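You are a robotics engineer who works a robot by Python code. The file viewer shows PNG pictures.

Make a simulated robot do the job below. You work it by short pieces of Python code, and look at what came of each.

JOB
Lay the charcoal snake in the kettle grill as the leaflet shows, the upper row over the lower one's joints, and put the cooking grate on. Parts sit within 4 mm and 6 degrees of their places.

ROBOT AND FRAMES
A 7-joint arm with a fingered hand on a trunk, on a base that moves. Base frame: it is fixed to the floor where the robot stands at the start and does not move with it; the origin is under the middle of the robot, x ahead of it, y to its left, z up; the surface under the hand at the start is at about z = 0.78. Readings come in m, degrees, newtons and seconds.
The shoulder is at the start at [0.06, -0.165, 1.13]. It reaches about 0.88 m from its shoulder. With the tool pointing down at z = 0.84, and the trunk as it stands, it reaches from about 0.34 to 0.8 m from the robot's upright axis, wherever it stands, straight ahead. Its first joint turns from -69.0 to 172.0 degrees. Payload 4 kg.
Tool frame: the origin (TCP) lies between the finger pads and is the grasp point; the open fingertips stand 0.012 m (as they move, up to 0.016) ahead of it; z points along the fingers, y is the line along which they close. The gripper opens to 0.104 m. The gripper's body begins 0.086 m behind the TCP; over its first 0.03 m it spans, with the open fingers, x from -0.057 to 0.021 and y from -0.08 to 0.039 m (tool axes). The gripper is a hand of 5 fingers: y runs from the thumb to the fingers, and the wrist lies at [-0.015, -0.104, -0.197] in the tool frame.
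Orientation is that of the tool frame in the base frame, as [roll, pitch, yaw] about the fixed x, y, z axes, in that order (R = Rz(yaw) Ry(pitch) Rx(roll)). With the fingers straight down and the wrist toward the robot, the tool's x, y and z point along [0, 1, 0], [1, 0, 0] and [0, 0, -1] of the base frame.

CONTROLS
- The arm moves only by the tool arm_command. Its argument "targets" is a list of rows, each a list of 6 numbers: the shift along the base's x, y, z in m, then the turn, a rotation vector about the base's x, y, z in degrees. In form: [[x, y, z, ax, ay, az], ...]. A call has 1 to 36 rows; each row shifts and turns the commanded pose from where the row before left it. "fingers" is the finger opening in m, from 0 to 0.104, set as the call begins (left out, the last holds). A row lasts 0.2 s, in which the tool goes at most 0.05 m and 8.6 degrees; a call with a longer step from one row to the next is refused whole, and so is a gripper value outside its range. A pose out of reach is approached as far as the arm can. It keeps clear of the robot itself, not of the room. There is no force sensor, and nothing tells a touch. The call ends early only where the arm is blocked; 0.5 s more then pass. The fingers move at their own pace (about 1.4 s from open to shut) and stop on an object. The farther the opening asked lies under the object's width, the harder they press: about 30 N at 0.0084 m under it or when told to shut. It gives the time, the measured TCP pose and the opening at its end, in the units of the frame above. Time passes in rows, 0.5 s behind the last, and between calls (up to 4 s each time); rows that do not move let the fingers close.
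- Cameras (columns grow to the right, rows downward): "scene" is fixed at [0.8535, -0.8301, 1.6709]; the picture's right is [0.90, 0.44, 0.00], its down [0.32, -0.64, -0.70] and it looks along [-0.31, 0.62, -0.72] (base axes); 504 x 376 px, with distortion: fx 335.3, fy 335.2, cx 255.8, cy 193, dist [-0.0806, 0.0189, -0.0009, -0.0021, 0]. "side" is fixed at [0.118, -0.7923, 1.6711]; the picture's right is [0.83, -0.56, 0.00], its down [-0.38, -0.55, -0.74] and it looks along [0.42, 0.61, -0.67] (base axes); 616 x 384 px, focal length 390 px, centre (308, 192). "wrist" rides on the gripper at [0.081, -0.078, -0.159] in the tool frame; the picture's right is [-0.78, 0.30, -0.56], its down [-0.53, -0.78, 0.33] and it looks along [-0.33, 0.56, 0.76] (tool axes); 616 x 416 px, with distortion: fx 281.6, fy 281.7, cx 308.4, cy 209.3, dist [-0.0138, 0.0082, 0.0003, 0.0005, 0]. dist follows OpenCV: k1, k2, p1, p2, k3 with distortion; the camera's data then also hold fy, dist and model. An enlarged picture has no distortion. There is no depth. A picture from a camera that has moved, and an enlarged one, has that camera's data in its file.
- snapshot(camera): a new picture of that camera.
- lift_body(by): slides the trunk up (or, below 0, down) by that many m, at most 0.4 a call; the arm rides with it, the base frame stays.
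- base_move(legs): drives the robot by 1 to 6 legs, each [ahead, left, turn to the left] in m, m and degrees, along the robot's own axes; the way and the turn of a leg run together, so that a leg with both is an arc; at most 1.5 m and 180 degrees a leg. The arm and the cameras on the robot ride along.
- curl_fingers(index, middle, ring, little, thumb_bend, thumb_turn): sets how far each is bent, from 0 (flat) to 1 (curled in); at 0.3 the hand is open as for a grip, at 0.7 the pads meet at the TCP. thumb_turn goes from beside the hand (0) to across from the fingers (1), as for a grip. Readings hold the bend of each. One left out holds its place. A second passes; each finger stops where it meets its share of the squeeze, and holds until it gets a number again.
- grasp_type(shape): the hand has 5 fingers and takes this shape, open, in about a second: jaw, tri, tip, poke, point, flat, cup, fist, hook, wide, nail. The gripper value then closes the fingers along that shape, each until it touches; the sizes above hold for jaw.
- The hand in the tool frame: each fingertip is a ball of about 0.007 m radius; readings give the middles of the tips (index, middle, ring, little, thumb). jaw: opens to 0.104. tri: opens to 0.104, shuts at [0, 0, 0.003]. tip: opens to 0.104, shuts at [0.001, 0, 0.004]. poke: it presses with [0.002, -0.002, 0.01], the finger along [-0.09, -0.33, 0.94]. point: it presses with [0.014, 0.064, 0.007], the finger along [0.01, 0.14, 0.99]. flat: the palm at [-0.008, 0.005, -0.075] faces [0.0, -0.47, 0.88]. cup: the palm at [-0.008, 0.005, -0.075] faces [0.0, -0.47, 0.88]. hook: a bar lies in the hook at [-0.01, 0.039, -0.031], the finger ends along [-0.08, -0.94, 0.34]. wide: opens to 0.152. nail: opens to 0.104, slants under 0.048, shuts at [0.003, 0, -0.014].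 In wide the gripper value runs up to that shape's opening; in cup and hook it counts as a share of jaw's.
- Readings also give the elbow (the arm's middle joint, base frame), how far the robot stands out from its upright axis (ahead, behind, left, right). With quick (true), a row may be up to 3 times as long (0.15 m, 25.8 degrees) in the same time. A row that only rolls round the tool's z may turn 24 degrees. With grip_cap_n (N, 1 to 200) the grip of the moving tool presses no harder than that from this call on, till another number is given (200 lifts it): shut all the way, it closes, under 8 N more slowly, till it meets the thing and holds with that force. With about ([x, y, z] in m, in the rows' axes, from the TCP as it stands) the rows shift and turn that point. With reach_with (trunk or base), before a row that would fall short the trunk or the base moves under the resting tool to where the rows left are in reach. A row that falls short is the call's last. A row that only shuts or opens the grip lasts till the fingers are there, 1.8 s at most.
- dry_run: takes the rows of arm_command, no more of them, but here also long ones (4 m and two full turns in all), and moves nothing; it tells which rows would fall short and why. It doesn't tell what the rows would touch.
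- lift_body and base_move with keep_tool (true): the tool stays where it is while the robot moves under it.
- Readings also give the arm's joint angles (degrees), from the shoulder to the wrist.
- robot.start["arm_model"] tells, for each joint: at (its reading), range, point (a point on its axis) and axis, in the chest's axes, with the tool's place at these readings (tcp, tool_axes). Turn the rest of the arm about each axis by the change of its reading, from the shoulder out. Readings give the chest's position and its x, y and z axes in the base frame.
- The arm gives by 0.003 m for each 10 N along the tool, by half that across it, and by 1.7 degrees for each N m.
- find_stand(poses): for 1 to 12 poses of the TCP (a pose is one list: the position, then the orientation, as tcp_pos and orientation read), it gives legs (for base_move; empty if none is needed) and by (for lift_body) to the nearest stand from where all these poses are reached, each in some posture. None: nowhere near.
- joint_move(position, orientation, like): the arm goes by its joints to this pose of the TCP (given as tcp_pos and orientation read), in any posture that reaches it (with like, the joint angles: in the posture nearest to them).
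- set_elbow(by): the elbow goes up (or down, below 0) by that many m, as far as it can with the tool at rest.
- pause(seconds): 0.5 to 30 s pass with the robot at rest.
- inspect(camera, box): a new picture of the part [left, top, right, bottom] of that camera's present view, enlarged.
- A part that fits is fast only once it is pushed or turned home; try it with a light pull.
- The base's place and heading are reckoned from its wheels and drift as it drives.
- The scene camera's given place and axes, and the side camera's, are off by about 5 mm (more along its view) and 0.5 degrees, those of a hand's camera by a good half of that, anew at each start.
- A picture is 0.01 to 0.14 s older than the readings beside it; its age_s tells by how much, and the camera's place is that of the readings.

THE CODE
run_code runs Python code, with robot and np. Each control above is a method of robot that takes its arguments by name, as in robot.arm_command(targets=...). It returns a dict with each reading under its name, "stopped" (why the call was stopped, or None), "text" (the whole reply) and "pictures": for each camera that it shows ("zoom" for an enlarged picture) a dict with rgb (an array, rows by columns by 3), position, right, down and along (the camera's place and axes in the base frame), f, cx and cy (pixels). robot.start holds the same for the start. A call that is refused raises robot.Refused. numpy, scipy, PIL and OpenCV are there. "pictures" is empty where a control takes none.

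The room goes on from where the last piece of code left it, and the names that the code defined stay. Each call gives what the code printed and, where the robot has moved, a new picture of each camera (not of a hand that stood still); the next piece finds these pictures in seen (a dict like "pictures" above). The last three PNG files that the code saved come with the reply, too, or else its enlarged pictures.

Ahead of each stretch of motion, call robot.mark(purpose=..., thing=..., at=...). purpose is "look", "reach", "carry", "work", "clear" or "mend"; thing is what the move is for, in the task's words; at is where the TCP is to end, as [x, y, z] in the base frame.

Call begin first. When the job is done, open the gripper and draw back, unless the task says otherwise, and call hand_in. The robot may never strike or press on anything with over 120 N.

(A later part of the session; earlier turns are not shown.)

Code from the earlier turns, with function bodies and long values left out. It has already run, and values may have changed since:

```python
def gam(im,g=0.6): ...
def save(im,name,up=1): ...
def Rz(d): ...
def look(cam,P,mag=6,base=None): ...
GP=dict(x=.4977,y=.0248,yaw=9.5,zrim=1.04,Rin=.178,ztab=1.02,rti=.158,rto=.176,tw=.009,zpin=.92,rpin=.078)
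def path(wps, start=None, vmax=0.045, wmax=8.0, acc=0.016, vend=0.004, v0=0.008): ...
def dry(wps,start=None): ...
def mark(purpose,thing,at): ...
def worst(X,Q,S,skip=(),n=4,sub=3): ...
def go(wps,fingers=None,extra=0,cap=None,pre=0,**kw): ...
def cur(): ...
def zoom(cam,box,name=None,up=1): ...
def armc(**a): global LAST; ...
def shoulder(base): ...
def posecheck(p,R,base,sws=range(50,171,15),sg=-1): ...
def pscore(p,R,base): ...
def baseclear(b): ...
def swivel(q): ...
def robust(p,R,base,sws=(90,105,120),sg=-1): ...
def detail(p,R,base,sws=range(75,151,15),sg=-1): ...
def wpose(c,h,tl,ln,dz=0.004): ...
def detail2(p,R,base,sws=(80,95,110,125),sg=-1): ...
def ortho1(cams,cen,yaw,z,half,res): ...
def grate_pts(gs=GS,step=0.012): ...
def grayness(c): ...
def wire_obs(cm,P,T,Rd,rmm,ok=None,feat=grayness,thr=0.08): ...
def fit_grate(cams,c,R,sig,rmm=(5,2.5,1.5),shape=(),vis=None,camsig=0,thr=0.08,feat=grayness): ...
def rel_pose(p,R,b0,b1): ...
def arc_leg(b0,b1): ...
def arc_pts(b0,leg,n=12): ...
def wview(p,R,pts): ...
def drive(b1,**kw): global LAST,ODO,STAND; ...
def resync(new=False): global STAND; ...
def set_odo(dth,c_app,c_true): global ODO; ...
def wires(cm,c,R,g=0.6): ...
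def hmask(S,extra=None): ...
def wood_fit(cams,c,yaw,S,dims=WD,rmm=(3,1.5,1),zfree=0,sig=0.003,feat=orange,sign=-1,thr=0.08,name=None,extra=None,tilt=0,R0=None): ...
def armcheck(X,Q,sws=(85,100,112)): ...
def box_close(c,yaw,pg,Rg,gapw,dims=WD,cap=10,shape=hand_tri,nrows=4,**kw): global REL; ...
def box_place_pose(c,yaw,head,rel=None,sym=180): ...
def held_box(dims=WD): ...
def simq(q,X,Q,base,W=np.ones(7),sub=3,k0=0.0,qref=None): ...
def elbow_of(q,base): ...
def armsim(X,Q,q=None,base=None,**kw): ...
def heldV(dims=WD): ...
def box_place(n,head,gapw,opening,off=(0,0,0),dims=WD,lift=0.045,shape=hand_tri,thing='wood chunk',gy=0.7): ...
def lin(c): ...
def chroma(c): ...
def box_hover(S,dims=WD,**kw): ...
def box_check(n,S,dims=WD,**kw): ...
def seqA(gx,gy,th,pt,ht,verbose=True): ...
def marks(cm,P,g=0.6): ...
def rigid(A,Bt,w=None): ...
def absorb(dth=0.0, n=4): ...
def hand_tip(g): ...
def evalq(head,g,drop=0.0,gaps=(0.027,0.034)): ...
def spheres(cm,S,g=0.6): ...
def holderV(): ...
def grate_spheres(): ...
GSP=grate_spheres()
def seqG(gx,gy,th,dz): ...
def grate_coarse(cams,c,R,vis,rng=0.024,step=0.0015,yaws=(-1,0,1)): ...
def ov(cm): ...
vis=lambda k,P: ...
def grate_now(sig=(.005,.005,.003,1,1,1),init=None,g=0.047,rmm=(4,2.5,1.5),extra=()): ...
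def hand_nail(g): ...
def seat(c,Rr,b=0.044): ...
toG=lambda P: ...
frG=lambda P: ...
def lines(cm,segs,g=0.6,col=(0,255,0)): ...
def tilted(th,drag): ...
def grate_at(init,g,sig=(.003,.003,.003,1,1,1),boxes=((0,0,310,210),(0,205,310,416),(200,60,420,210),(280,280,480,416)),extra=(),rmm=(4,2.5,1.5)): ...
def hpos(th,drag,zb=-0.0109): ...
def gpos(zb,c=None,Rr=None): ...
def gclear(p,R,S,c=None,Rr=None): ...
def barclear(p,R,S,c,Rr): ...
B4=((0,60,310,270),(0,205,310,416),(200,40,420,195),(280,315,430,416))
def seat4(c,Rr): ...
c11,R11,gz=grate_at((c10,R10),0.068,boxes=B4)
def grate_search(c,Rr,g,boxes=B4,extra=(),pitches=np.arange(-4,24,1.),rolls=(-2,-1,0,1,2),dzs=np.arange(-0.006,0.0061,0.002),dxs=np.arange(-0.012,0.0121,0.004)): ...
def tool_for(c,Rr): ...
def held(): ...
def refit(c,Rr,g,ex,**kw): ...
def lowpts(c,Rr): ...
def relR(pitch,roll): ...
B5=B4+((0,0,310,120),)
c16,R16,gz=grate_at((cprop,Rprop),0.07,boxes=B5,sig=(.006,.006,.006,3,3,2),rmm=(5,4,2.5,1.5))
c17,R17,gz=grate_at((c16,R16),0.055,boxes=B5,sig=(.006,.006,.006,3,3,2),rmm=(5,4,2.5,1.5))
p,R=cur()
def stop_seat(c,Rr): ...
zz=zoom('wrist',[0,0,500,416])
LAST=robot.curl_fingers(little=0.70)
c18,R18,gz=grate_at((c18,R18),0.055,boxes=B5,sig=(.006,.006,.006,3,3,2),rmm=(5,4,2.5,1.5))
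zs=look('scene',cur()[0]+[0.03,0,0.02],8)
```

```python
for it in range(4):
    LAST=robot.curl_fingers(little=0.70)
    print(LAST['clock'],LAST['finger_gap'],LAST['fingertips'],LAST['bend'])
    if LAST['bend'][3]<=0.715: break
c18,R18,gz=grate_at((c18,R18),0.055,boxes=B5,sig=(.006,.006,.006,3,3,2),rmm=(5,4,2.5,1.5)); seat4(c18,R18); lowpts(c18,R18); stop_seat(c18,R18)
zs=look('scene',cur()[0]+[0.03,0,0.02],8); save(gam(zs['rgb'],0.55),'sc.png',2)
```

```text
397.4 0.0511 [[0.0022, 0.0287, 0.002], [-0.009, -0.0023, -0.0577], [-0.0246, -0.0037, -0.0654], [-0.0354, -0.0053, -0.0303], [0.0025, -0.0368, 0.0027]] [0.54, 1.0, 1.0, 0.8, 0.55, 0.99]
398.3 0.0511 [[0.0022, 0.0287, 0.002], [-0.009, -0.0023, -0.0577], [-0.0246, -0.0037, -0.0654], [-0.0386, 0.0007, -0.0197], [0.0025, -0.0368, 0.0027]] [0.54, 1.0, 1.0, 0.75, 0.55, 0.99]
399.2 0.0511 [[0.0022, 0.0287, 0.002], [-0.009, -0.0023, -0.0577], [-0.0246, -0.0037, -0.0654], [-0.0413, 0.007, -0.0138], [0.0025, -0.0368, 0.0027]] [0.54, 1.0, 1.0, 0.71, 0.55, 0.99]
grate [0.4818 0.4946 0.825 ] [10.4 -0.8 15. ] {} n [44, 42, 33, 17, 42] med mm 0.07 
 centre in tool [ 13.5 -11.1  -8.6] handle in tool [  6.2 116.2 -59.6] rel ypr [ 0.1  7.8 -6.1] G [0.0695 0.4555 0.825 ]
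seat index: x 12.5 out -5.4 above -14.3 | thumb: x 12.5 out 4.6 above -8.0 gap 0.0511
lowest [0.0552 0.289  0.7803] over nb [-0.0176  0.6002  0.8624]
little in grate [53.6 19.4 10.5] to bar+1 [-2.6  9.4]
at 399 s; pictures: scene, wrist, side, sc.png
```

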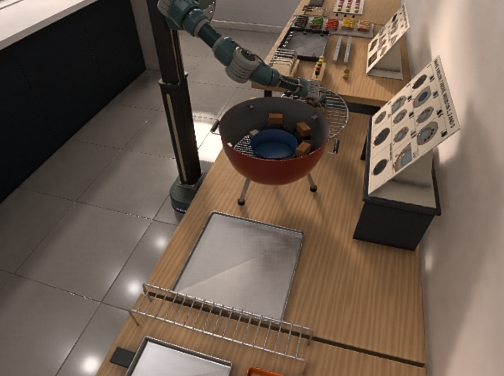

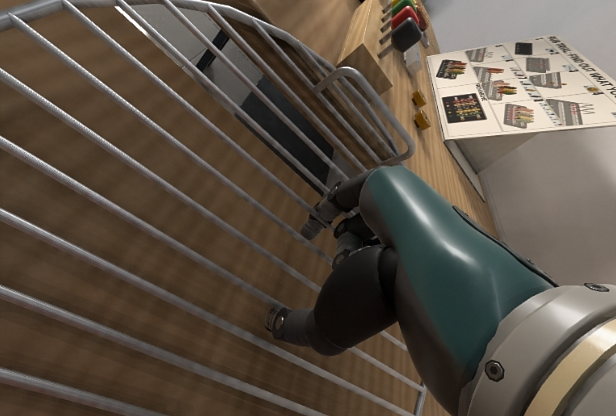

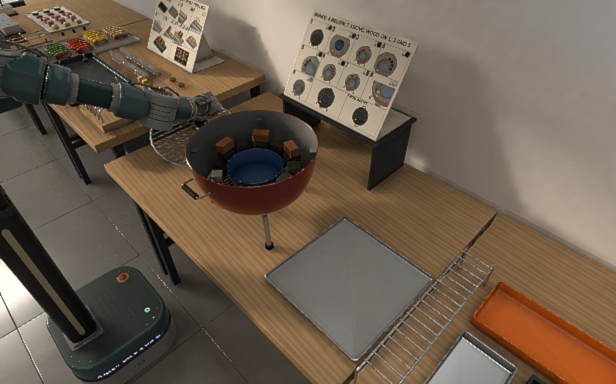

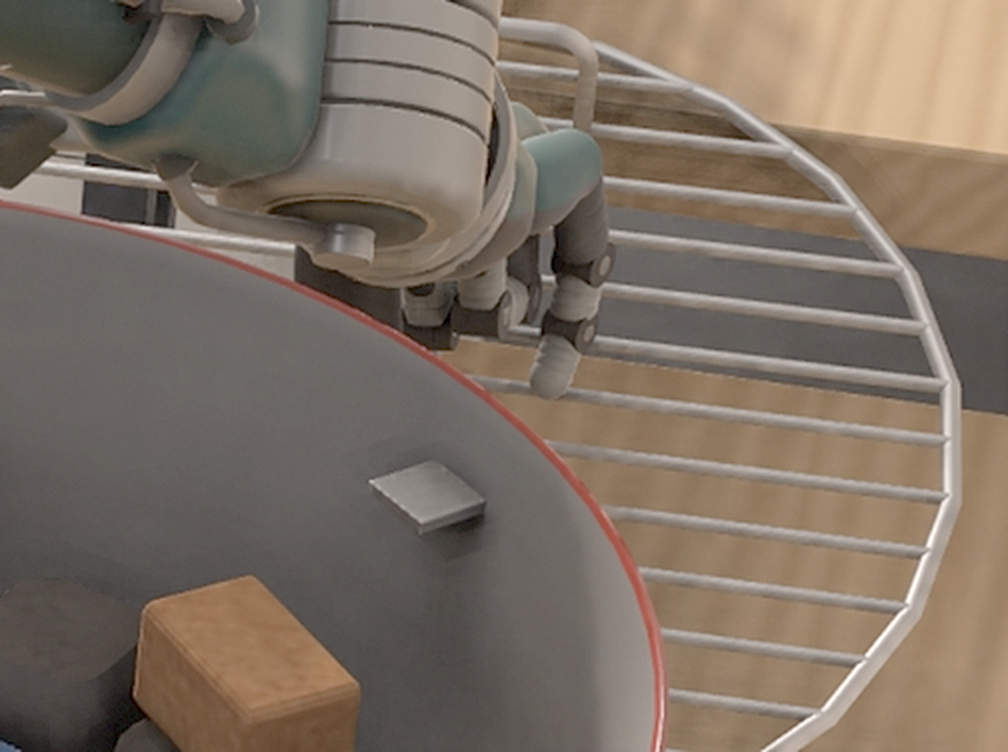

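```python
p,R=cur(); REL=(R.T@(c18-p),R.T@R18)
mark('carry','cooking grate',p+[0,0,0.02])
armc(targets=[[0,0,0.002,0,0,0],[0,0,0.005,0,0,0],[0,0,0.006,0,0,0],[0,0,0.005,0,0,0],[0,0,0.002,0,0,0]])
print(LAST['clock'],LAST['finger_gap'],LAST['fingertips'],LAST['bend'])
ex=[look('scene',c11+[0.03,0.05,0],4.5),look('side',c11+[-0.05,0,0],4.5)]
ci,Ri=grate_search(*held(),0.055,boxes=B5,pitches=np.arange(-8,4,1.),rolls=(-1,0,1,2,3),dzs=np.arange(-0.004,0.0021,0.002),dxs=(-0.002,0,0.002))
c19,R19,gz=grate_at((ci,Ri),0.055,boxes=B5,sig=(.006,.006,.006,3,3,2),rmm=(5,4,2.5,1.5)); seat4(c19,R19); lowpts(c19,R19); stop_seat(c19,R19)
zz=zoom('wrist',[0,0,500,416]); save(wires(zz,c19,R19),'w.png',2); save(wires(ex[0],c19,R19),'sc.png',2)
```

```text
400.8 0.0519 [[0.0014, 0.0319, 0.0026], [-0.009, -0.0023, -0.0577], [-0.0246, -0.0037, -0.0654], [-0.0441, 0.0137, -0.0104], [0.0047, -0.0349, 0.0028]] [0.52, 1.0, 1.0, 0.66, 0.55, 0.97]
[(np.float64(-0.255), np.float64(-6.0), np.float64(2.0), np.float64(0.0), np.float64(0.002)), (np.float64(-0.259), np.float64(-7.0), np.float64(2.0), np.float64(0.0), np.float64(0.0)), (np.float64(-0.259), np.float64(-7.0), np.float64(3.0), np.float64(-0.002), np.float64(0.0)), (np.float64(-0.26), np.float64(-7.0), np.float64(2.0), np.float64(0.0), np.float64(0.002))]
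grate [0.4798 0.4978 0.8435] [ 4.2 -7.7 17.5] {} n [50, 43, 36, 13, 48] med mm 0.08 
 centre in tool [15.3 -8.1 -6.8] handle in tool [  4.2 117.1 -62.1] rel ypr [ 5.1 -0.  -7.9] G [0.0681 0.4591 0.8435]
seat index: x 10.3 out -4.6 above -16.0 | thumb: x 12.9 out 4.9 above -7.1 gap 0.0519
lowest [-0.0136  0.3175  0.7869] over nb [-0.0333  0.5971  0.8681]
little in grate [57.2 27.2 -0.1] to bar+1 [ 5.2 -1.2]
at 401 s; pictures: scene, wrist, side, w.png, sc.png
```

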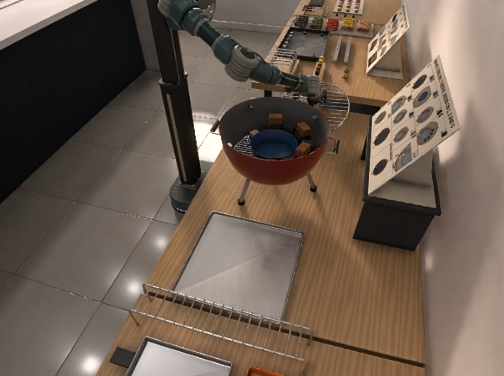

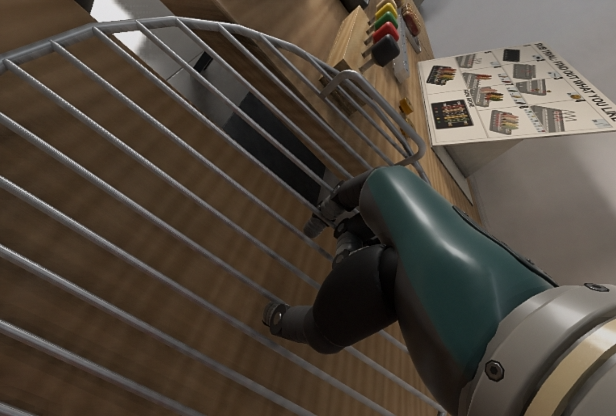

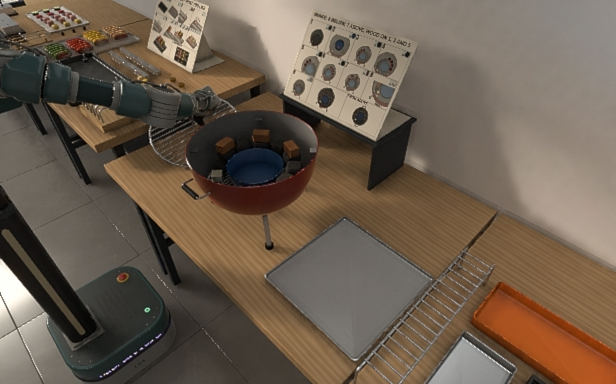

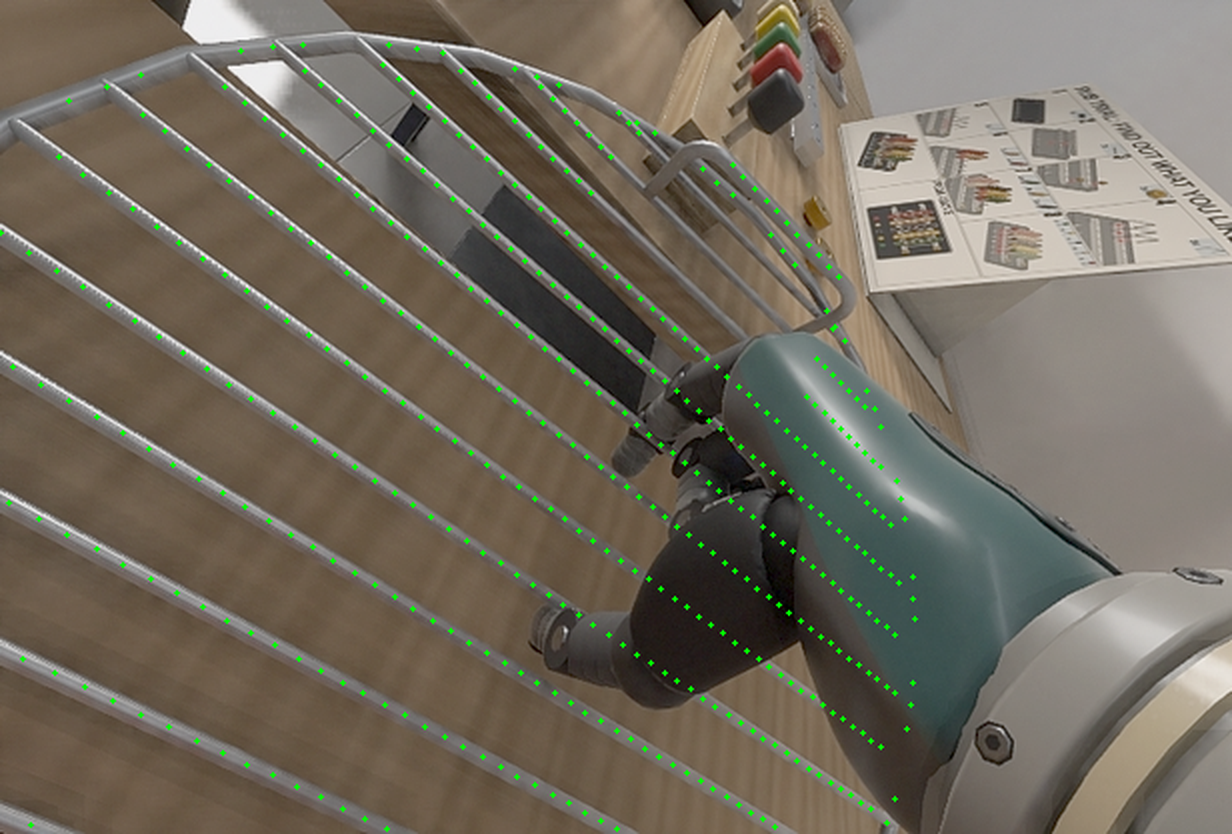

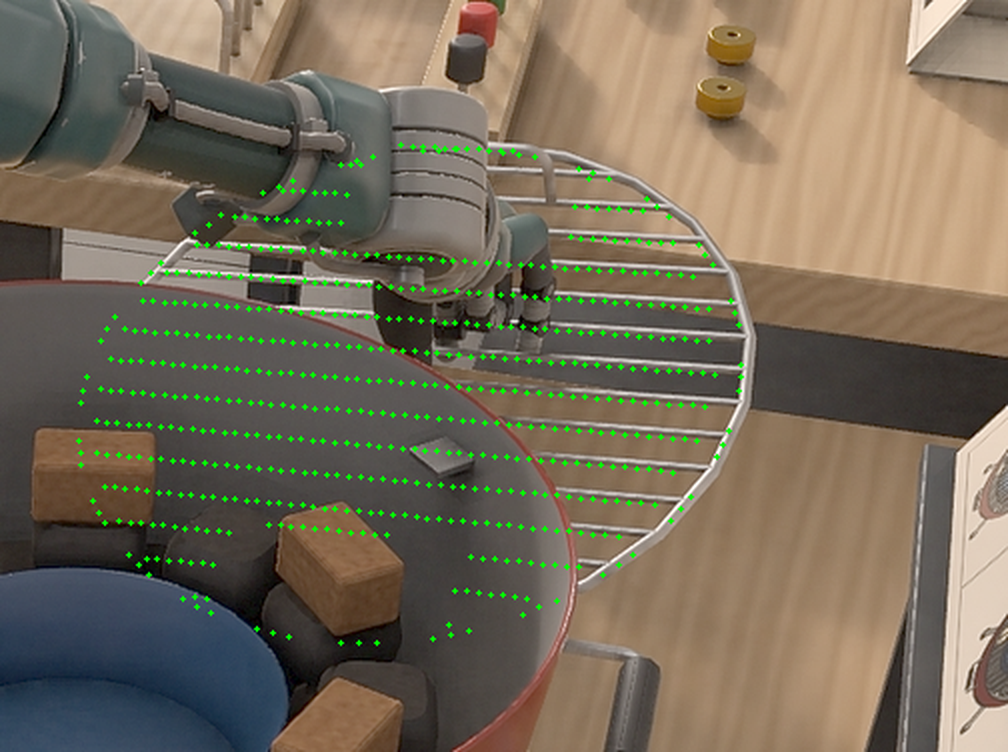

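```python
p,R=cur(); REL=(R.T@(c19-p),R.T@R19)
Rlev=Rz(GP['yaw'])
def GS_tool(): return np.c_[GSP[:,:3]@REL[1].T+REL[0],GSP[:,3]]
def wpg(lst): return [tool_for(frG(l[0]),l[1])+tuple(l[2:]) for l in lst]
w1=wpg([((0.066,0.435,0.905),Rlev,0)])
w2=wpg([((0.062,0.425,1.075),Rlev,0.06),((0.0,0.0,1.09),Rlev,0.02),((0,0,1.062),Rlev,0)])
X,Q=path(w1,vmax=0.014,wmax=3.0,v0=0.004,acc=0.006); print(len(X),armsim(X,Q)); print(worst(X,Q,GS_tool(),skip=('grate','gh1','gh-1'),n=5)); print(worst(X,Q,hand_tip(0.055),skip=('grate','gh1','gh-1'),n=3))
X,Q=path(w1+w2,vmax=0.03); print(len(X),armsim(X,Q)); print(worst(X[5:],Q[5:],GS_tool(),skip=('grate','gh1','gh-1'),n=5)); print(worst(X,Q,hand_tip(0.055),skip=('grate','gh1','gh-1'),n=3))
print(dry(w1+w2+wpg([((0,0,1.022),Rlev,0)])))
```

```text
10 arm clear 47 at 0, margin 40 (j2), sw 88..99 end 99, q [76.0, 17.0, -103.0, 57.0, 118.0, -54.0, -69.0]
[('floor', 0.3, np.float64(0.0)), ('nbtable', 3.6, np.float64(0.0)), ('pegs', 8.4, np.float64(0.0)), ('bowl', 107.0, np.float64(9.0)), ('stop_top', 141.4, np.float64(9.0))]
[('floor', 40.3, np.float64(0.0)), ('nbtable', 84.8, np.float64(0.0)), ('bowl', 102.7, np.float64(0.0))]
26 arm clear 47 at 0, margin 25 (j6), sw 88..100 end 99, q [90.0, 62.0, -101.0, 58.0, 125.0, -88.0, -103.0]
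[('bowl', 20.8, np.float64(20.0)), ('pegs', 30.6, np.float64(0.0)), ('tab', 39.6, np.float64(20.0)), ('hndl', 47.8, np.float64(20.0)), ('W3', 67.0, np.float64(20.0))]
[('bowl', 22.0, np.float64(18.3)), ('floor', 40.3, np.float64(0.0)), ('W1', 63.7, np.float64(21.0))]
every row is in reach
fingertips at the last pose, as now bent (base frame): [[0.504, 0.068, 1.007], [0.522, 0.047, 1.071], [0.537, 0.05, 1.079], [0.552, 0.064, 1.022], [0.519, 0.003, 1.016]]
at 401 s; pictures: scene, wrist, side
```

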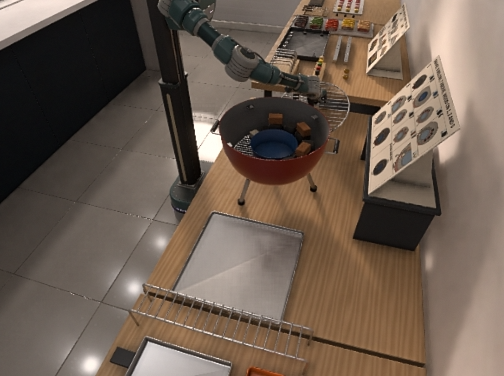

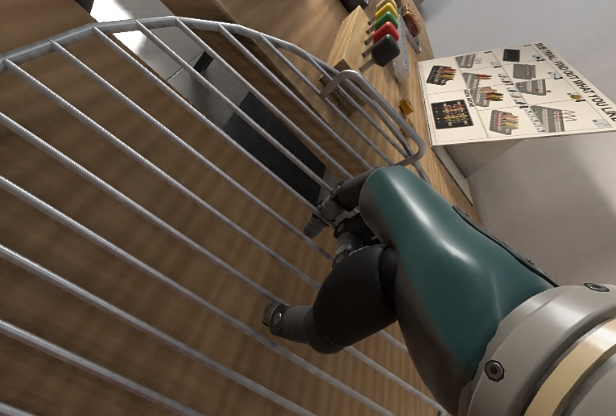

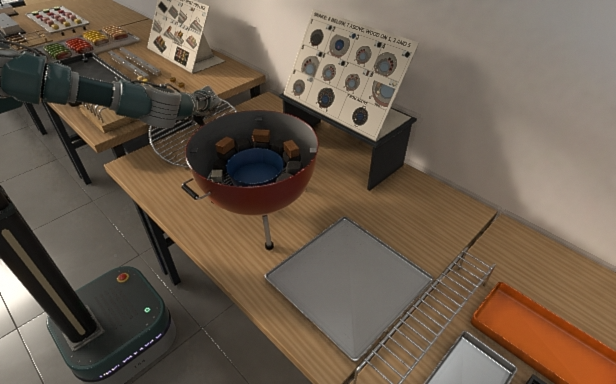

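```python
mark('carry','cooking grate',w1[-1][0])
go(w1,vmax=0.014,wmax=3.0,v0=0.004,acc=0.006)
print(LAST['clock'],LAST['finger_gap'],LAST['fingertips'],LAST['bend'])
ci,Ri=grate_search(*held(),0.055,boxes=B5,pitches=np.arange(-4,3,1.),rolls=(-2,-1,0,1,2),dzs=np.arange(-0.004,0.0021,0.002),dxs=(-0.002,0,0.002))
c20,R20,gz=grate_at((ci,Ri),0.055,boxes=B5,sig=(.006,.006,.006,3,3,2),rmm=(5,4,2.5,1.5)); seat4(c20,R20); stop_seat(c20,R20)
zz=zoom('wrist',[0,0,500,416]); save(wires(zz,c20,R20),'w.png',2)
zs=look('scene',c20,4.5); save(wires(zs,c20,R20),'sc.png',2); zs=look('side',c20,4.5); save(wires(zs,c20,R20),'s.png',2)
```

```text
t 403.9 q [74.9, 17.4, -102.6, 56.9, 115.9, -54.0, -67.9] elb [0.3337, 0.1901, 1.2288]
403.9 0.0535 [[-0.0001, 0.0411, 0.0014], [-0.009, -0.0023, -0.0577], [-0.0246, -0.0037, -0.0654], [-0.0424, 0.0074, -0.0129], [0.005, -0.0266, 0.0017]] [0.45, 1.0, 1.0, 0.71, 0.55, 0.98]
[(np.float64(-0.372), np.float64(1.0), np.float64(2.0), np.float64(0.002), np.float64(0.002)), (np.float64(-0.375), np.float64(0.0), np.float64(2.0), np.float64(0.002), np.float64(0.002)), (np.float64(-0.377), np.float64(-1.0), np.float64(2.0), np.float64(0.002), np.float64(0.002)), (np.float64(-0.377), np.float64(0.0), np.float64(2.0), np.float64(0.002), np.float64(0.0))]
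grate [0.4653 0.4785 0.8956] [14.1  4.3  5.1] {} n [16, 21, 5, 7] med mm 0.22 
 centre in tool [30.2  2.   1.5] handle in tool [ 24.4 122.1 -64.7] rel ypr [  0.7   3.6 -13. ] G [0.0504 0.4426 0.8956]
seat index: x 29.7 out -5.1 above -8.1 | thumb: x 25.5 out 5.3 above 6.6 gap 0.0535
little in grate [71.5 10.4 17. ] to bar+1 [-11.6  15.9]
at 404 s; pictures: scene, wrist, side, w.png, sc.png, s.png
```

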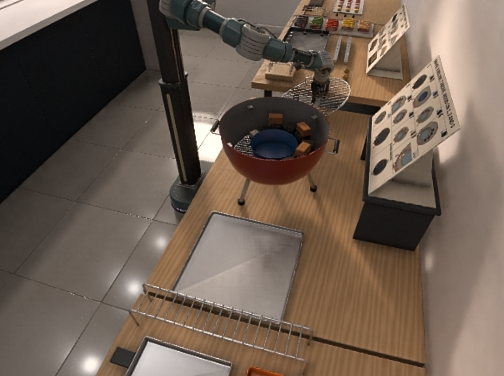

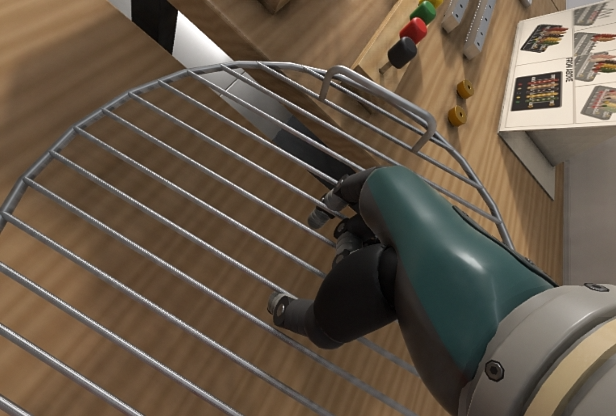

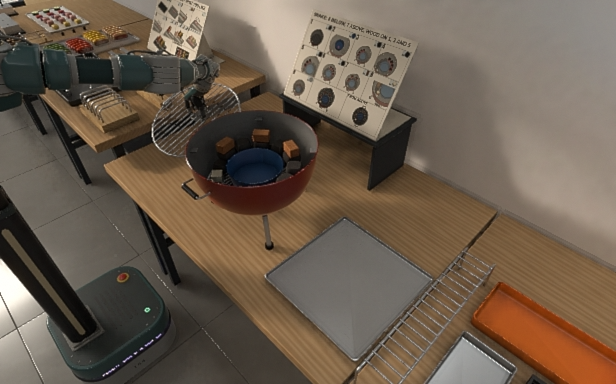

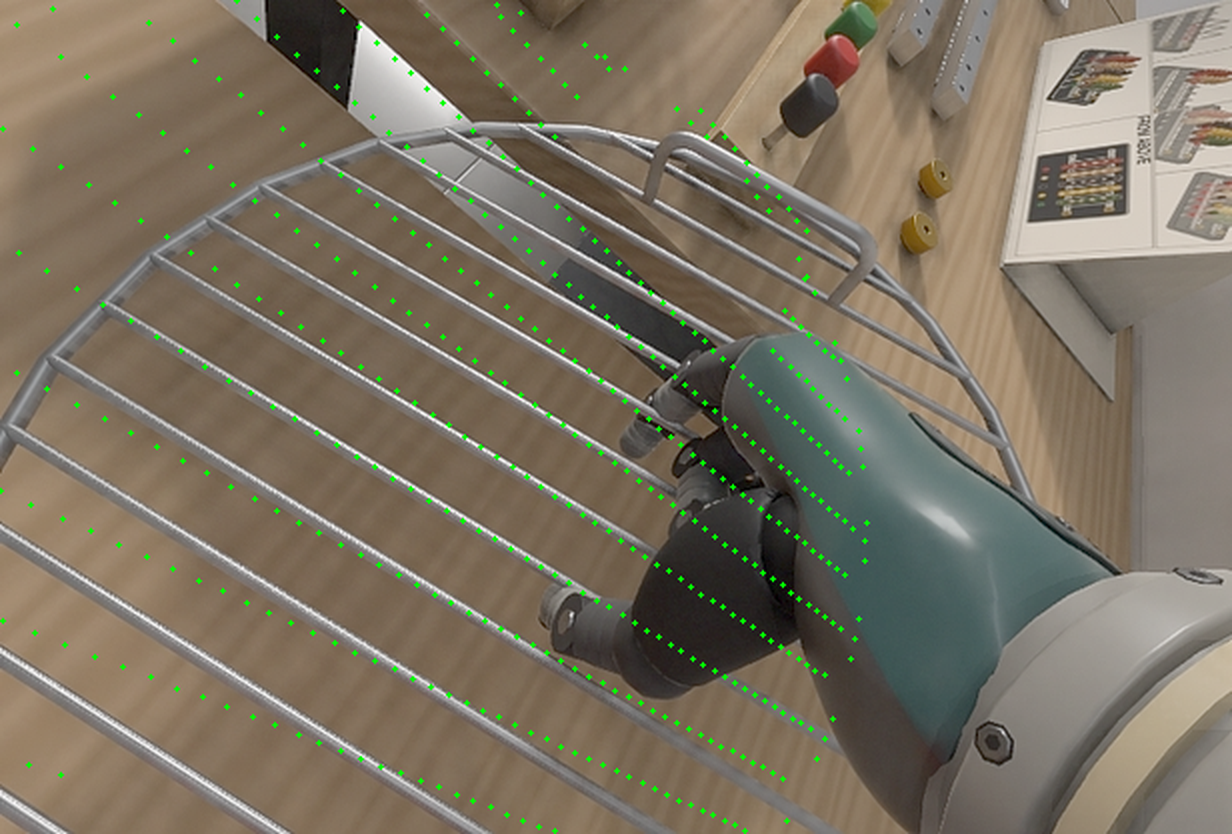

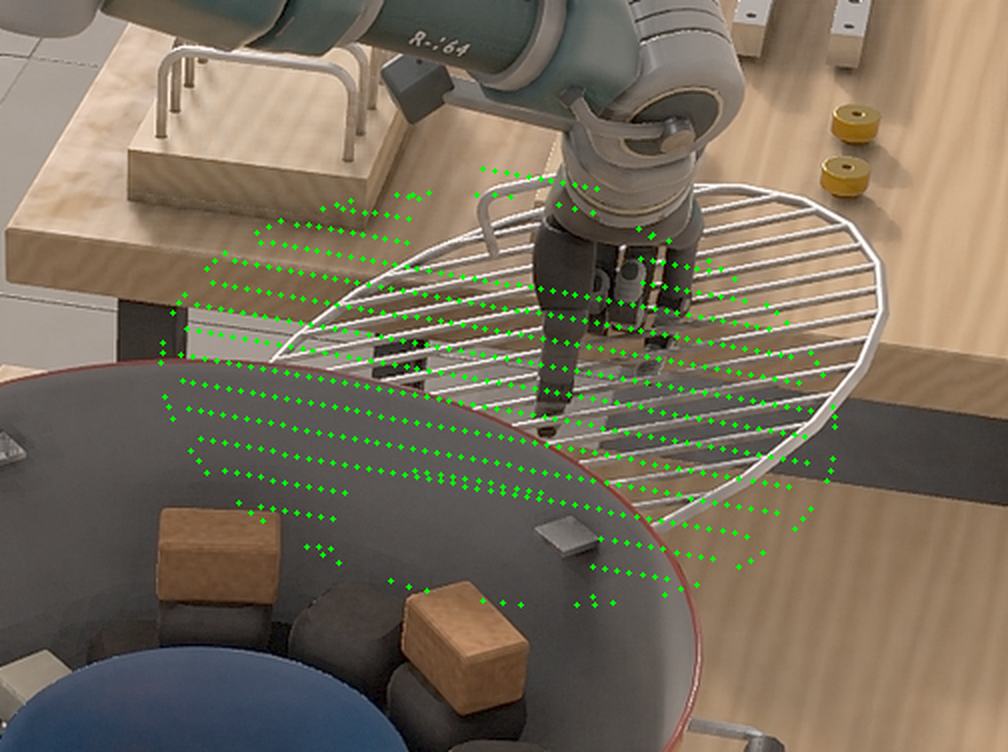

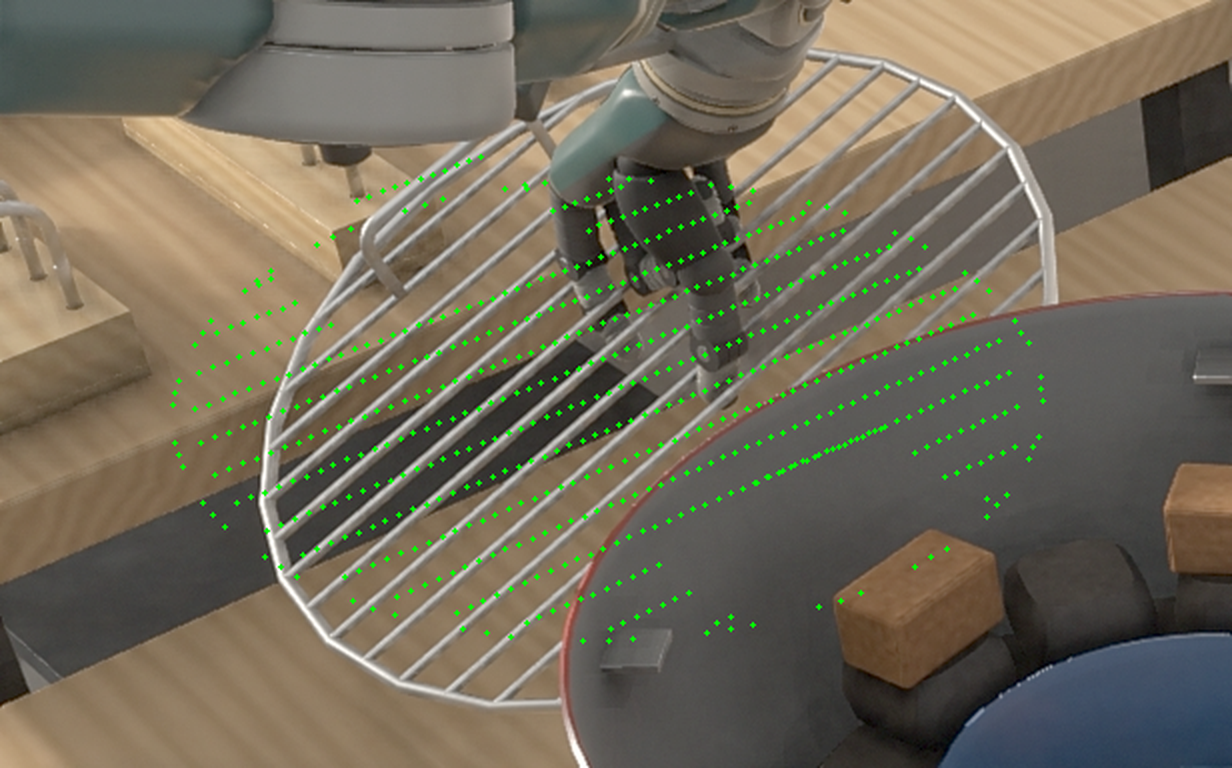

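```python
ex=[look('scene',c20,4.5),look('side',c20,4.5)]
cH,RHd=held(); p,R=cur()
best=None
for dy in (0.004,0.008):
    ci,Ri=grate_search(cH+R@[0,dy,0.004],RHd,0.055,boxes=B4,extra=ex,pitches=np.arange(-32,-14,1.5),rolls=(-2,0,2,4,6),dzs=np.arange(-0.004,0.0041,0.002),dxs=(-0.004,0,0.004))
    c20,R20,gz=grate_at((ci,Ri),0.055,boxes=B4,sig=(.008,.008,.008,4,4,4),rmm=(6,5,4,2.5,1.5),extra=ex)
c20,R20,gz=grate_at((c20,R20),0.055,boxes=B4,sig=(.008,.008,.008,4,4,4)); seat4(c20,R20); stop_seat(c20,R20); lowpts(c20,R20)
zz=zoom('wrist',[0,0,616,416]); save(wires(zz,c20,R20),'w.png',2); save(wires(ex[0],c20,R20),'sc.png',2); save(wires(ex[1],c20,R20),'s.png',2)
```

```text
[(np.float64(-0.189), np.float64(-20.0), np.float64(4.0), np.float64(0.004), np.float64(0.004)), (np.float64(-0.224), np.float64(-20.0), np.float64(4.0), np.float64(0.004), np.float64(0.0)), (np.float64(-0.234), np.float64(-20.0), np.float64(4.0), np.float64(0.002), np.float64(0.004)), (np.float64(-0.247), np.float64(-21.5), np.float64(4.0), np.float64(0.004), np.float64(0.0))]
grate [0.4825 0.4809 0.9025] [  8.8 -20.9   4.4] {} n [82, 58, 32, 7, 110, 146] med mm 0.14 
 centre in tool [13.1 -1.1 -5.3] handle in tool [ 15.7 121.4 -67.2] rel ypr [  9.7 -20.5 -12.9] G [0.0678 0.4419 0.9025]
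[(np.float64(-0.12), np.float64(-20.0), np.float64(4.0), np.float64(0.002), np.float64(0.004)), (np.float64(-0.177), np.float64(-20.0), np.float64(4.0), np.float64(0.0), np.float64(0.004)), (np.float64(-0.188), np.float64(-20.0), np.float64(4.0), np.float64(0.002), np.float64(0.0)), (np.float64(-0.198), np.float64(-21.5), np.float64(4.0), np.float64(0.004), np.float64(0.004))]
grate [0.4825 0.4809 0.9025] [  8.8 -20.9   4.4] {} n [83, 58, 33, 7, 110, 146] med mm 0.14 
 centre in tool [13.1 -1.1 -5.3] handle in tool [ 15.8 121.4 -67.2] rel ypr [  9.7 -20.5 -12.9] G [0.0678 0.4419 0.9025]
grate [0.4813 0.4808 0.9017] [  8.8 -20.7   4.4] {} n [84, 58, 33, 9] med mm 0.07 
 centre in tool [14.3 -0.8 -4.5] handle in tool [ 16.9 121.7 -66.5] rel ypr [  9.6 -20.3 -12.9] G [0.0665 0.442  0.9017]
seat index: x 4.7 out -3.2 above -18.7 | thumb: x 10.4 out 3.7 above -6.0 gap 0.0535
little in grate [ 54.   14.5 -14.7] to bar+1 [ -7.5 -15.8]
lowest [-0.0928  0.4164  0.8393] over nb [-0.0019  0.6003  0.8872]
at 404 s; pictures: w.png, sc.png, s.png
```

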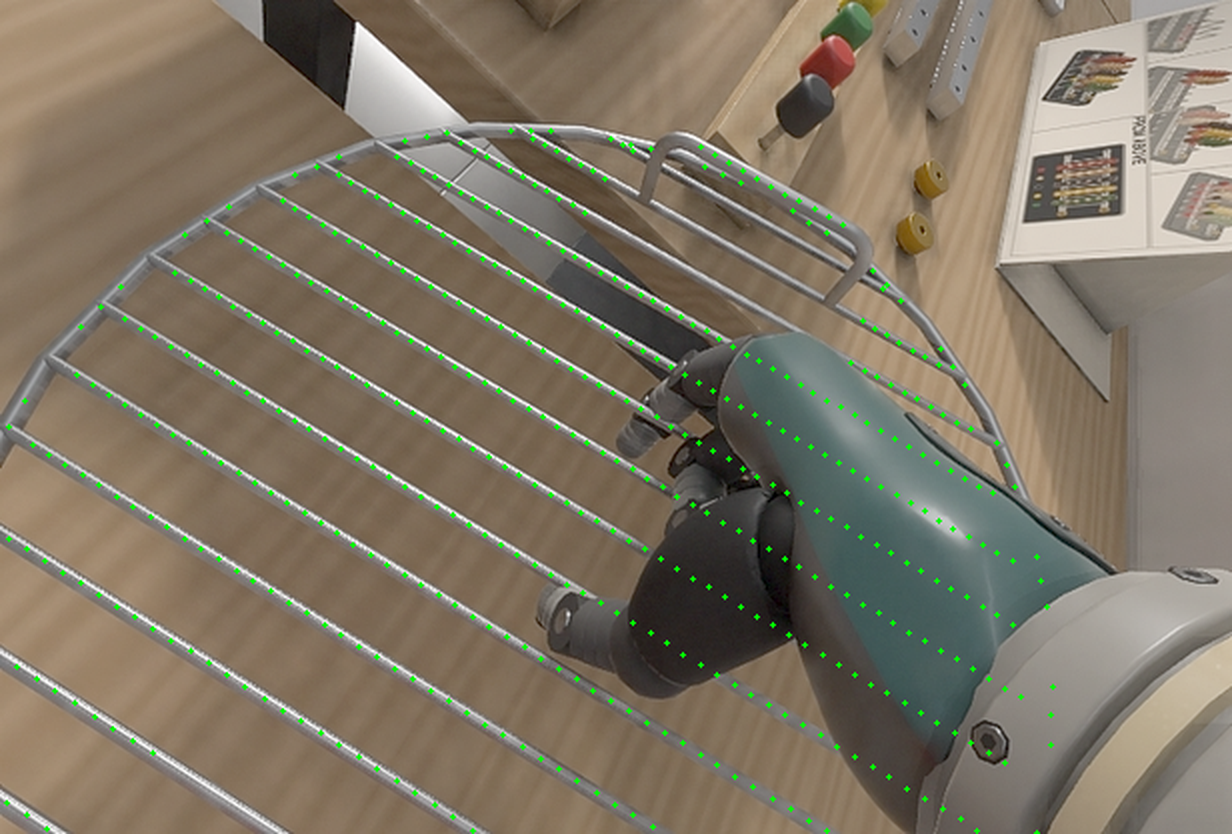

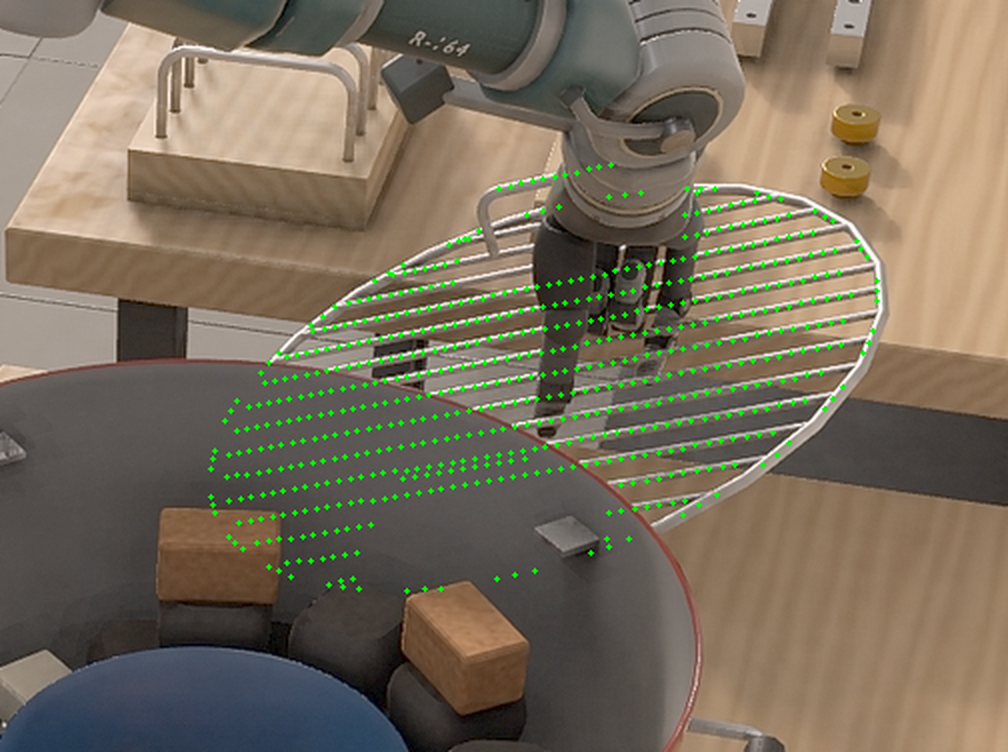

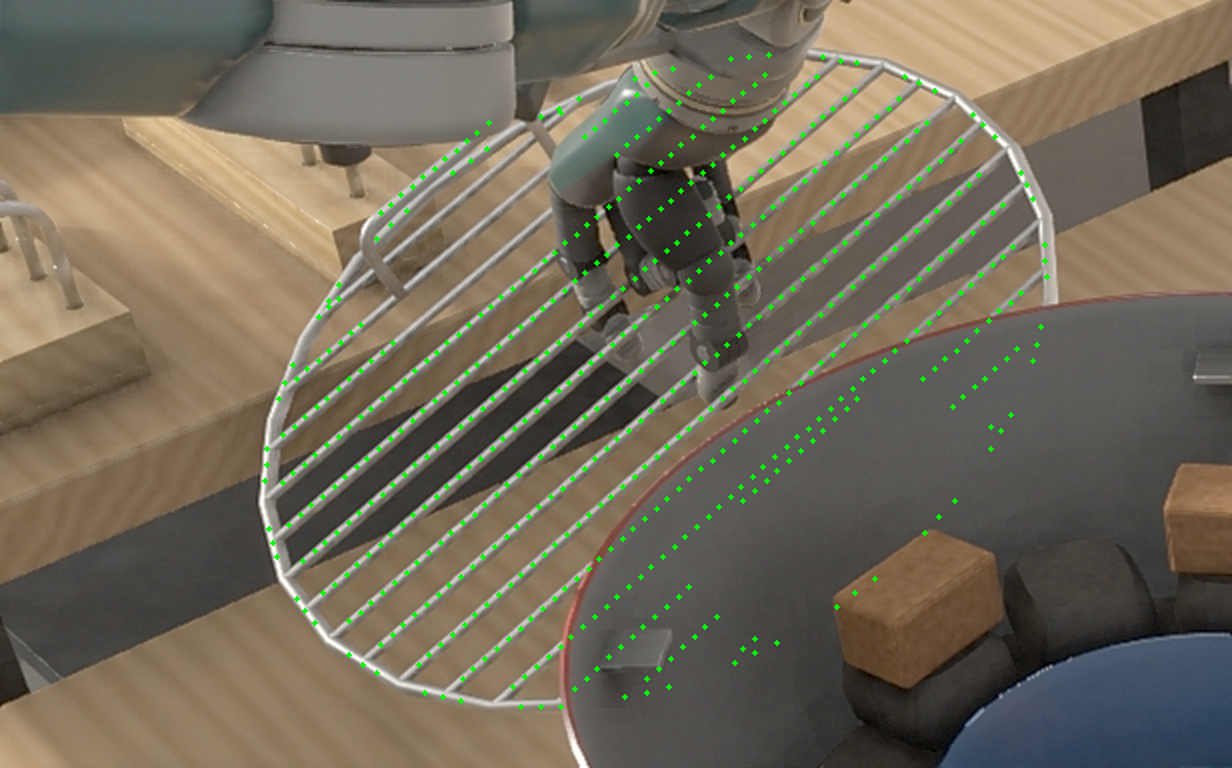

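```python
p,R=cur()
zs=look('side',p+[0.01,0,0.02],10); save(gam(zs['rgb'],0.5),'s.png',2)
zc=look('scene',p+[0.01,0,0.02],10); save(gam(zc['rgb'],0.5),'sc.png',2)
w=zoom('wrist',[250,170,400,360]); save(gam(w['rgb'],0.5),'w.png',2)
Sx=hand_tip(0.055)
P=(p+Sx[:,:3]@R.T-c20)@R20; ys=np.arange(-7,8)*0.022
d=np.hypot(P[:,1:2]-ys[None],P[:,2:3]-0.0011)-Sx[:,3:4]-0.002
for i in np.argsort(d.min(1))[:25]: print((Sx[i]*1000).round(),int(d[i].argmin()-7),(d[i].min()*1000).round(1))
```

```text
[  4.  41. -21.   8.] 2 -7.4
[  2.  41. -12.   8.] 2 -4.3
[  2.  41. -12.   8.] 2 -4.3
[-11.  36. -33.  10.] 2 -2.0
[-11.  36. -33.  10.] 2 -2.0
[-29.  16. -35.   9.] 1 -1.7
[  0. -38.  -5.   8.] -2 -1.2
[  1. -40.  -9.   9.] -2 -1.2
[-10.  17. -30.   8.] 1 -0.3
[-29.   8. -36.   8.] 1 -0.0
[-30.  24. -35.  10.] 2 0.1
[-30.  24. -35.  10.] 2 0.1
[  1. -41. -13.   9.] -2 0.5
[  0. -36.  -1.   8.] -2 0.6
[  5.  42. -29.   9.] 2 0.8
[-45.  13. -44.   8.] 1 0.9
[-45.  13. -44.   8.] 1 0.9
[ 1. 39. -7.  8.] 2 1.4
[-10.   8. -28.   8.] 1 1.8
[-10.   8. -28.   8.] 1 1.8
[-43.   8. -44.   8.] 1 2.1
[-11.  27. -31.   9.] 2 2.6
[  1. -43. -17.   9.] -2 3.1
[  1. -43. -17.   9.] -2 3.1
[  0. -34.   3.   8.] -2 3.5
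at 404 s; pictures: s.png, sc.png, w.png
```

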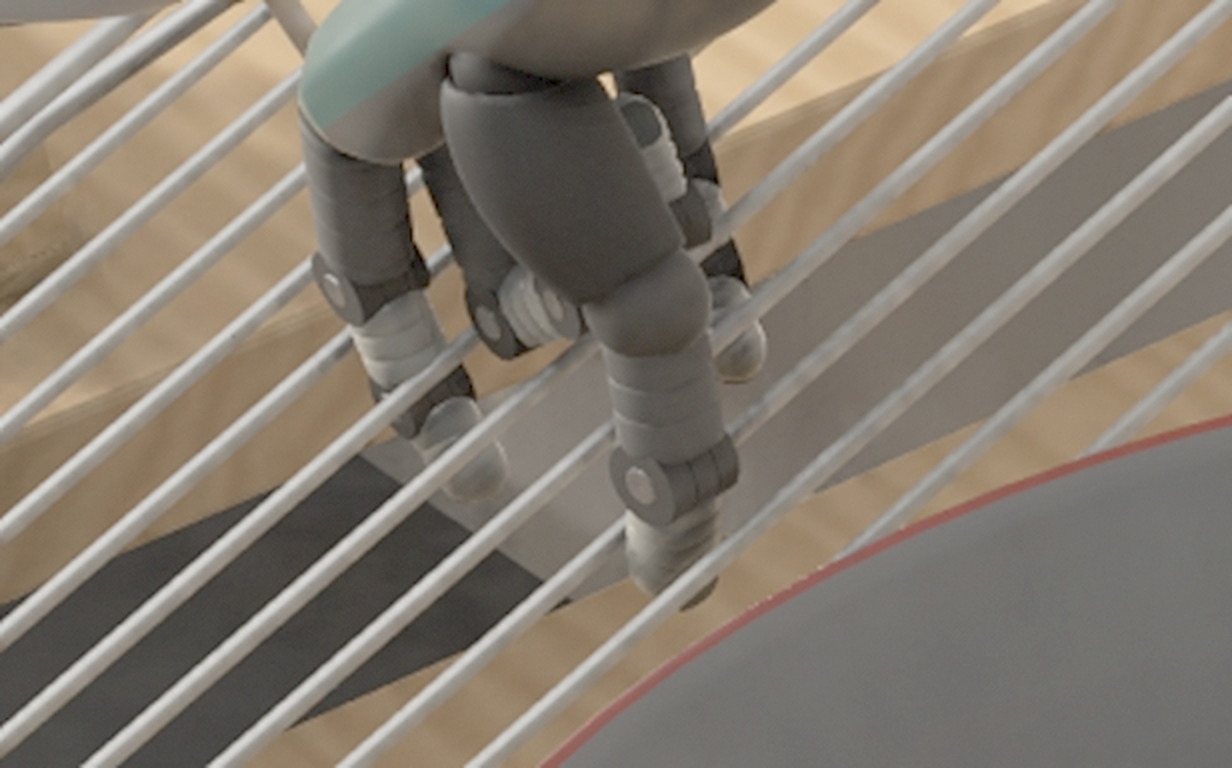

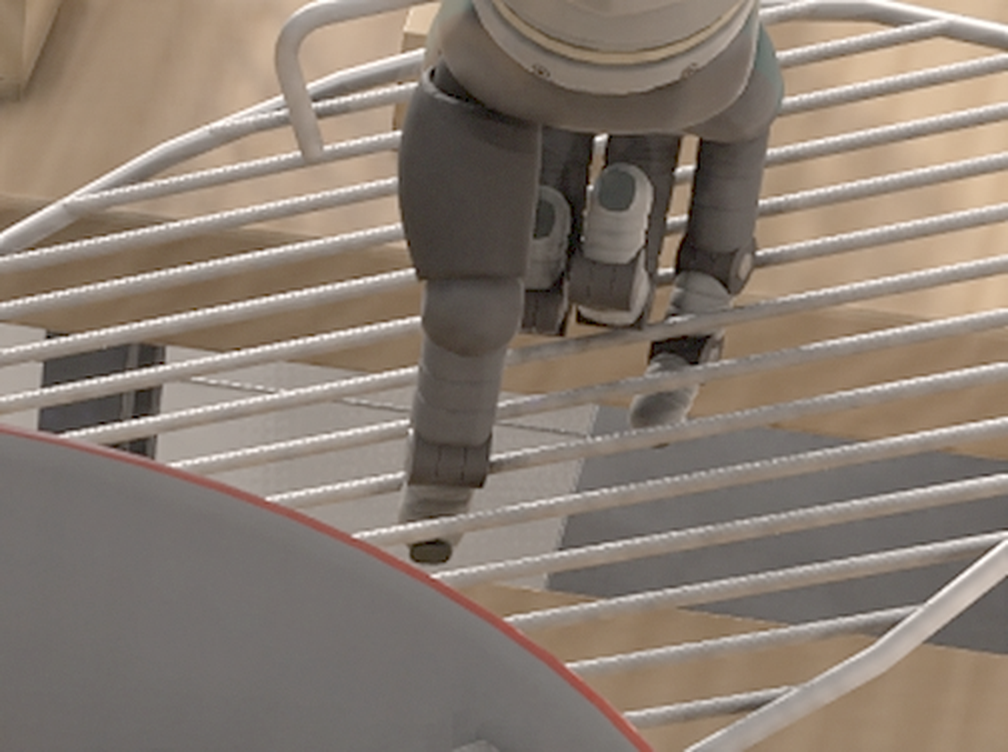

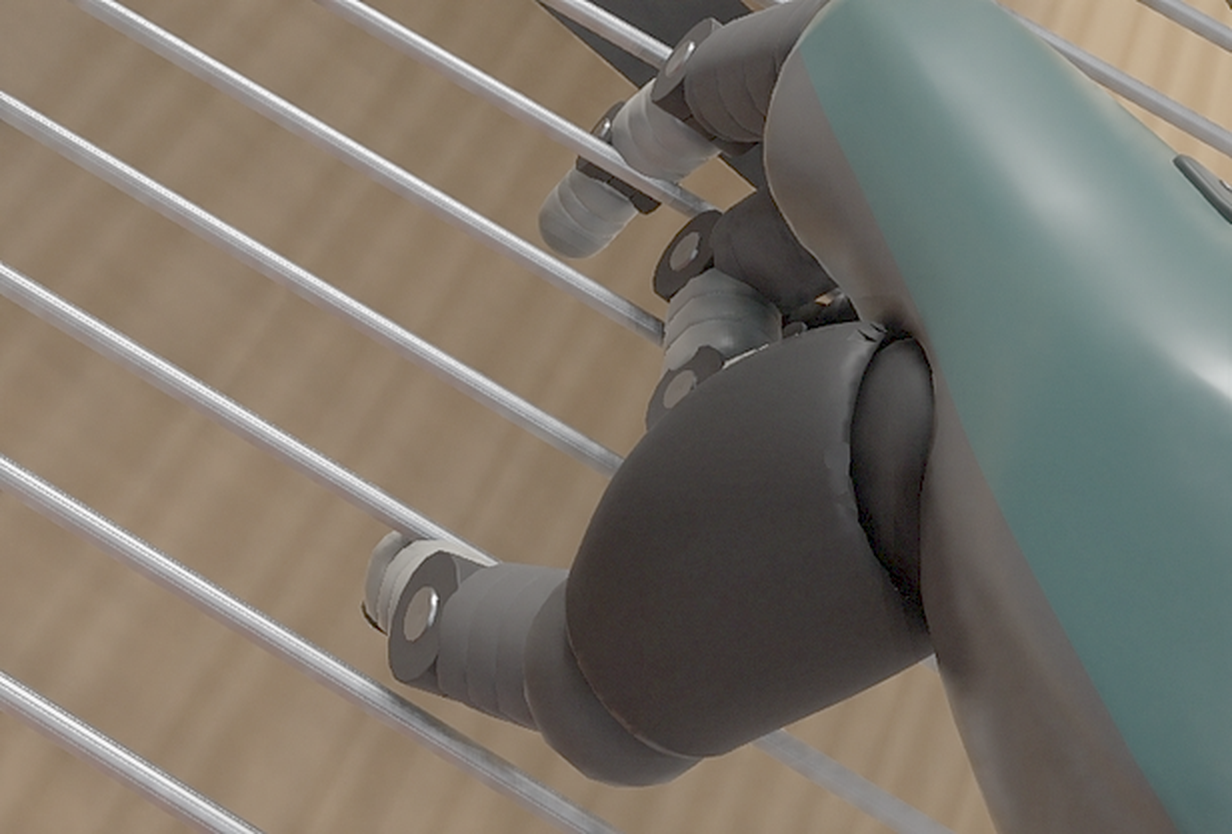

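```python
LAST=robot.curl_fingers(index=0.56,thumb_bend=0.62)
print(LAST['clock'],LAST['finger_gap'],LAST['fingertips'],LAST['bend'])
ex=[look('scene',c20,4.5),look('side',c20,4.5)]
ci,Ri=grate_search(c20,R20,0.055,boxes=B4,extra=ex,pitches=np.arange(-3,3.1,1.5),rolls=(-3,-1.5,0,1.5,3),dzs=np.arange(-0.004,0.0041,0.002),dxs=(-0.003,0,0.003))
c21,R21,gz=grate_at((ci,Ri),0.055,boxes=B4,sig=(.008,.008,.008,4,4,4),rmm=(6,5,4,2.5,1.5),extra=ex)
c21,R21,gz=grate_at((c21,R21),0.055,boxes=B4,sig=(.008,.008,.008,4,4,4)); seat4(c21,R21); stop_seat(c21,R21); lowpts(c21,R21)
zz=zoom('wrist',[0,0,616,416]); save(wires(zz,c21,R21),'w.png',2)
p,R=cur(); zs=look('side',p+[0.01,0,0.02],10); save(gam(zs['rgb'],0.5),'s.png',2)
```

```text
404.9 0.0413 [[0.007, 0.041, 0.0055], [-0.009, -0.0023, -0.0577], [-0.0246, -0.0037, -0.0654], [-0.0404, 0.0079, -0.013], [0.0028, -0.0156, 0.004]] [0.43, 1.0, 1.0, 0.71, 0.67, 1.0]
[(np.float64(-0.33), np.float64(-3.0), np.float64(3.0), np.float64(-0.004), np.float64(0.003)), (np.float64(-0.336), np.float64(-3.0), np.float64(0.0), np.float64(0.002), np.float64(0.0)), (np.float64(-0.339), np.float64(-3.0), np.float64(-1.5), np.float64(0.004), np.float64(0.0)), (np.float64(-0.34), np.float64(-3.0), np.float64(1.5), np.float64(-0.002), np.float64(0.0))]
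grate [0.4852 0.4811 0.8986] [  8.  -23.9   7.7] {} n [6, 9, 15, 24, 32] med mm 0.62 
 centre in tool [10.4 -1.1 -1.4] handle in tool [ 17.  118.4 -68.7] rel ypr [ 10.9 -23.3 -16.4] G [0.0705 0.4416 0.8986]
grate [0.4902 0.4821 0.9015] [  8.8 -22.3   7.2] {} n [10, 11, 13] med mm 0.44 
 centre in tool [ 5.4 -1.9 -4.3] handle in tool [ 12.  117.8 -71.2] rel ypr [  9.8 -21.9 -15.8] G [0.0755 0.4417 0.9015]
seat index: x -11.9 out -5.2 above -18.1 | thumb: x 1.4 out -6.8 above -6.7 gap 0.0413
little in grate [ 43.5  14.6 -12.5] to bar+1 [ -7.4 -13.6]
lowest [-0.0782  0.4014  0.833 ] over nb [0.0046 0.5992 0.8921]
at 405 s; pictures: scene, wrist, side, w.png, s.png
```

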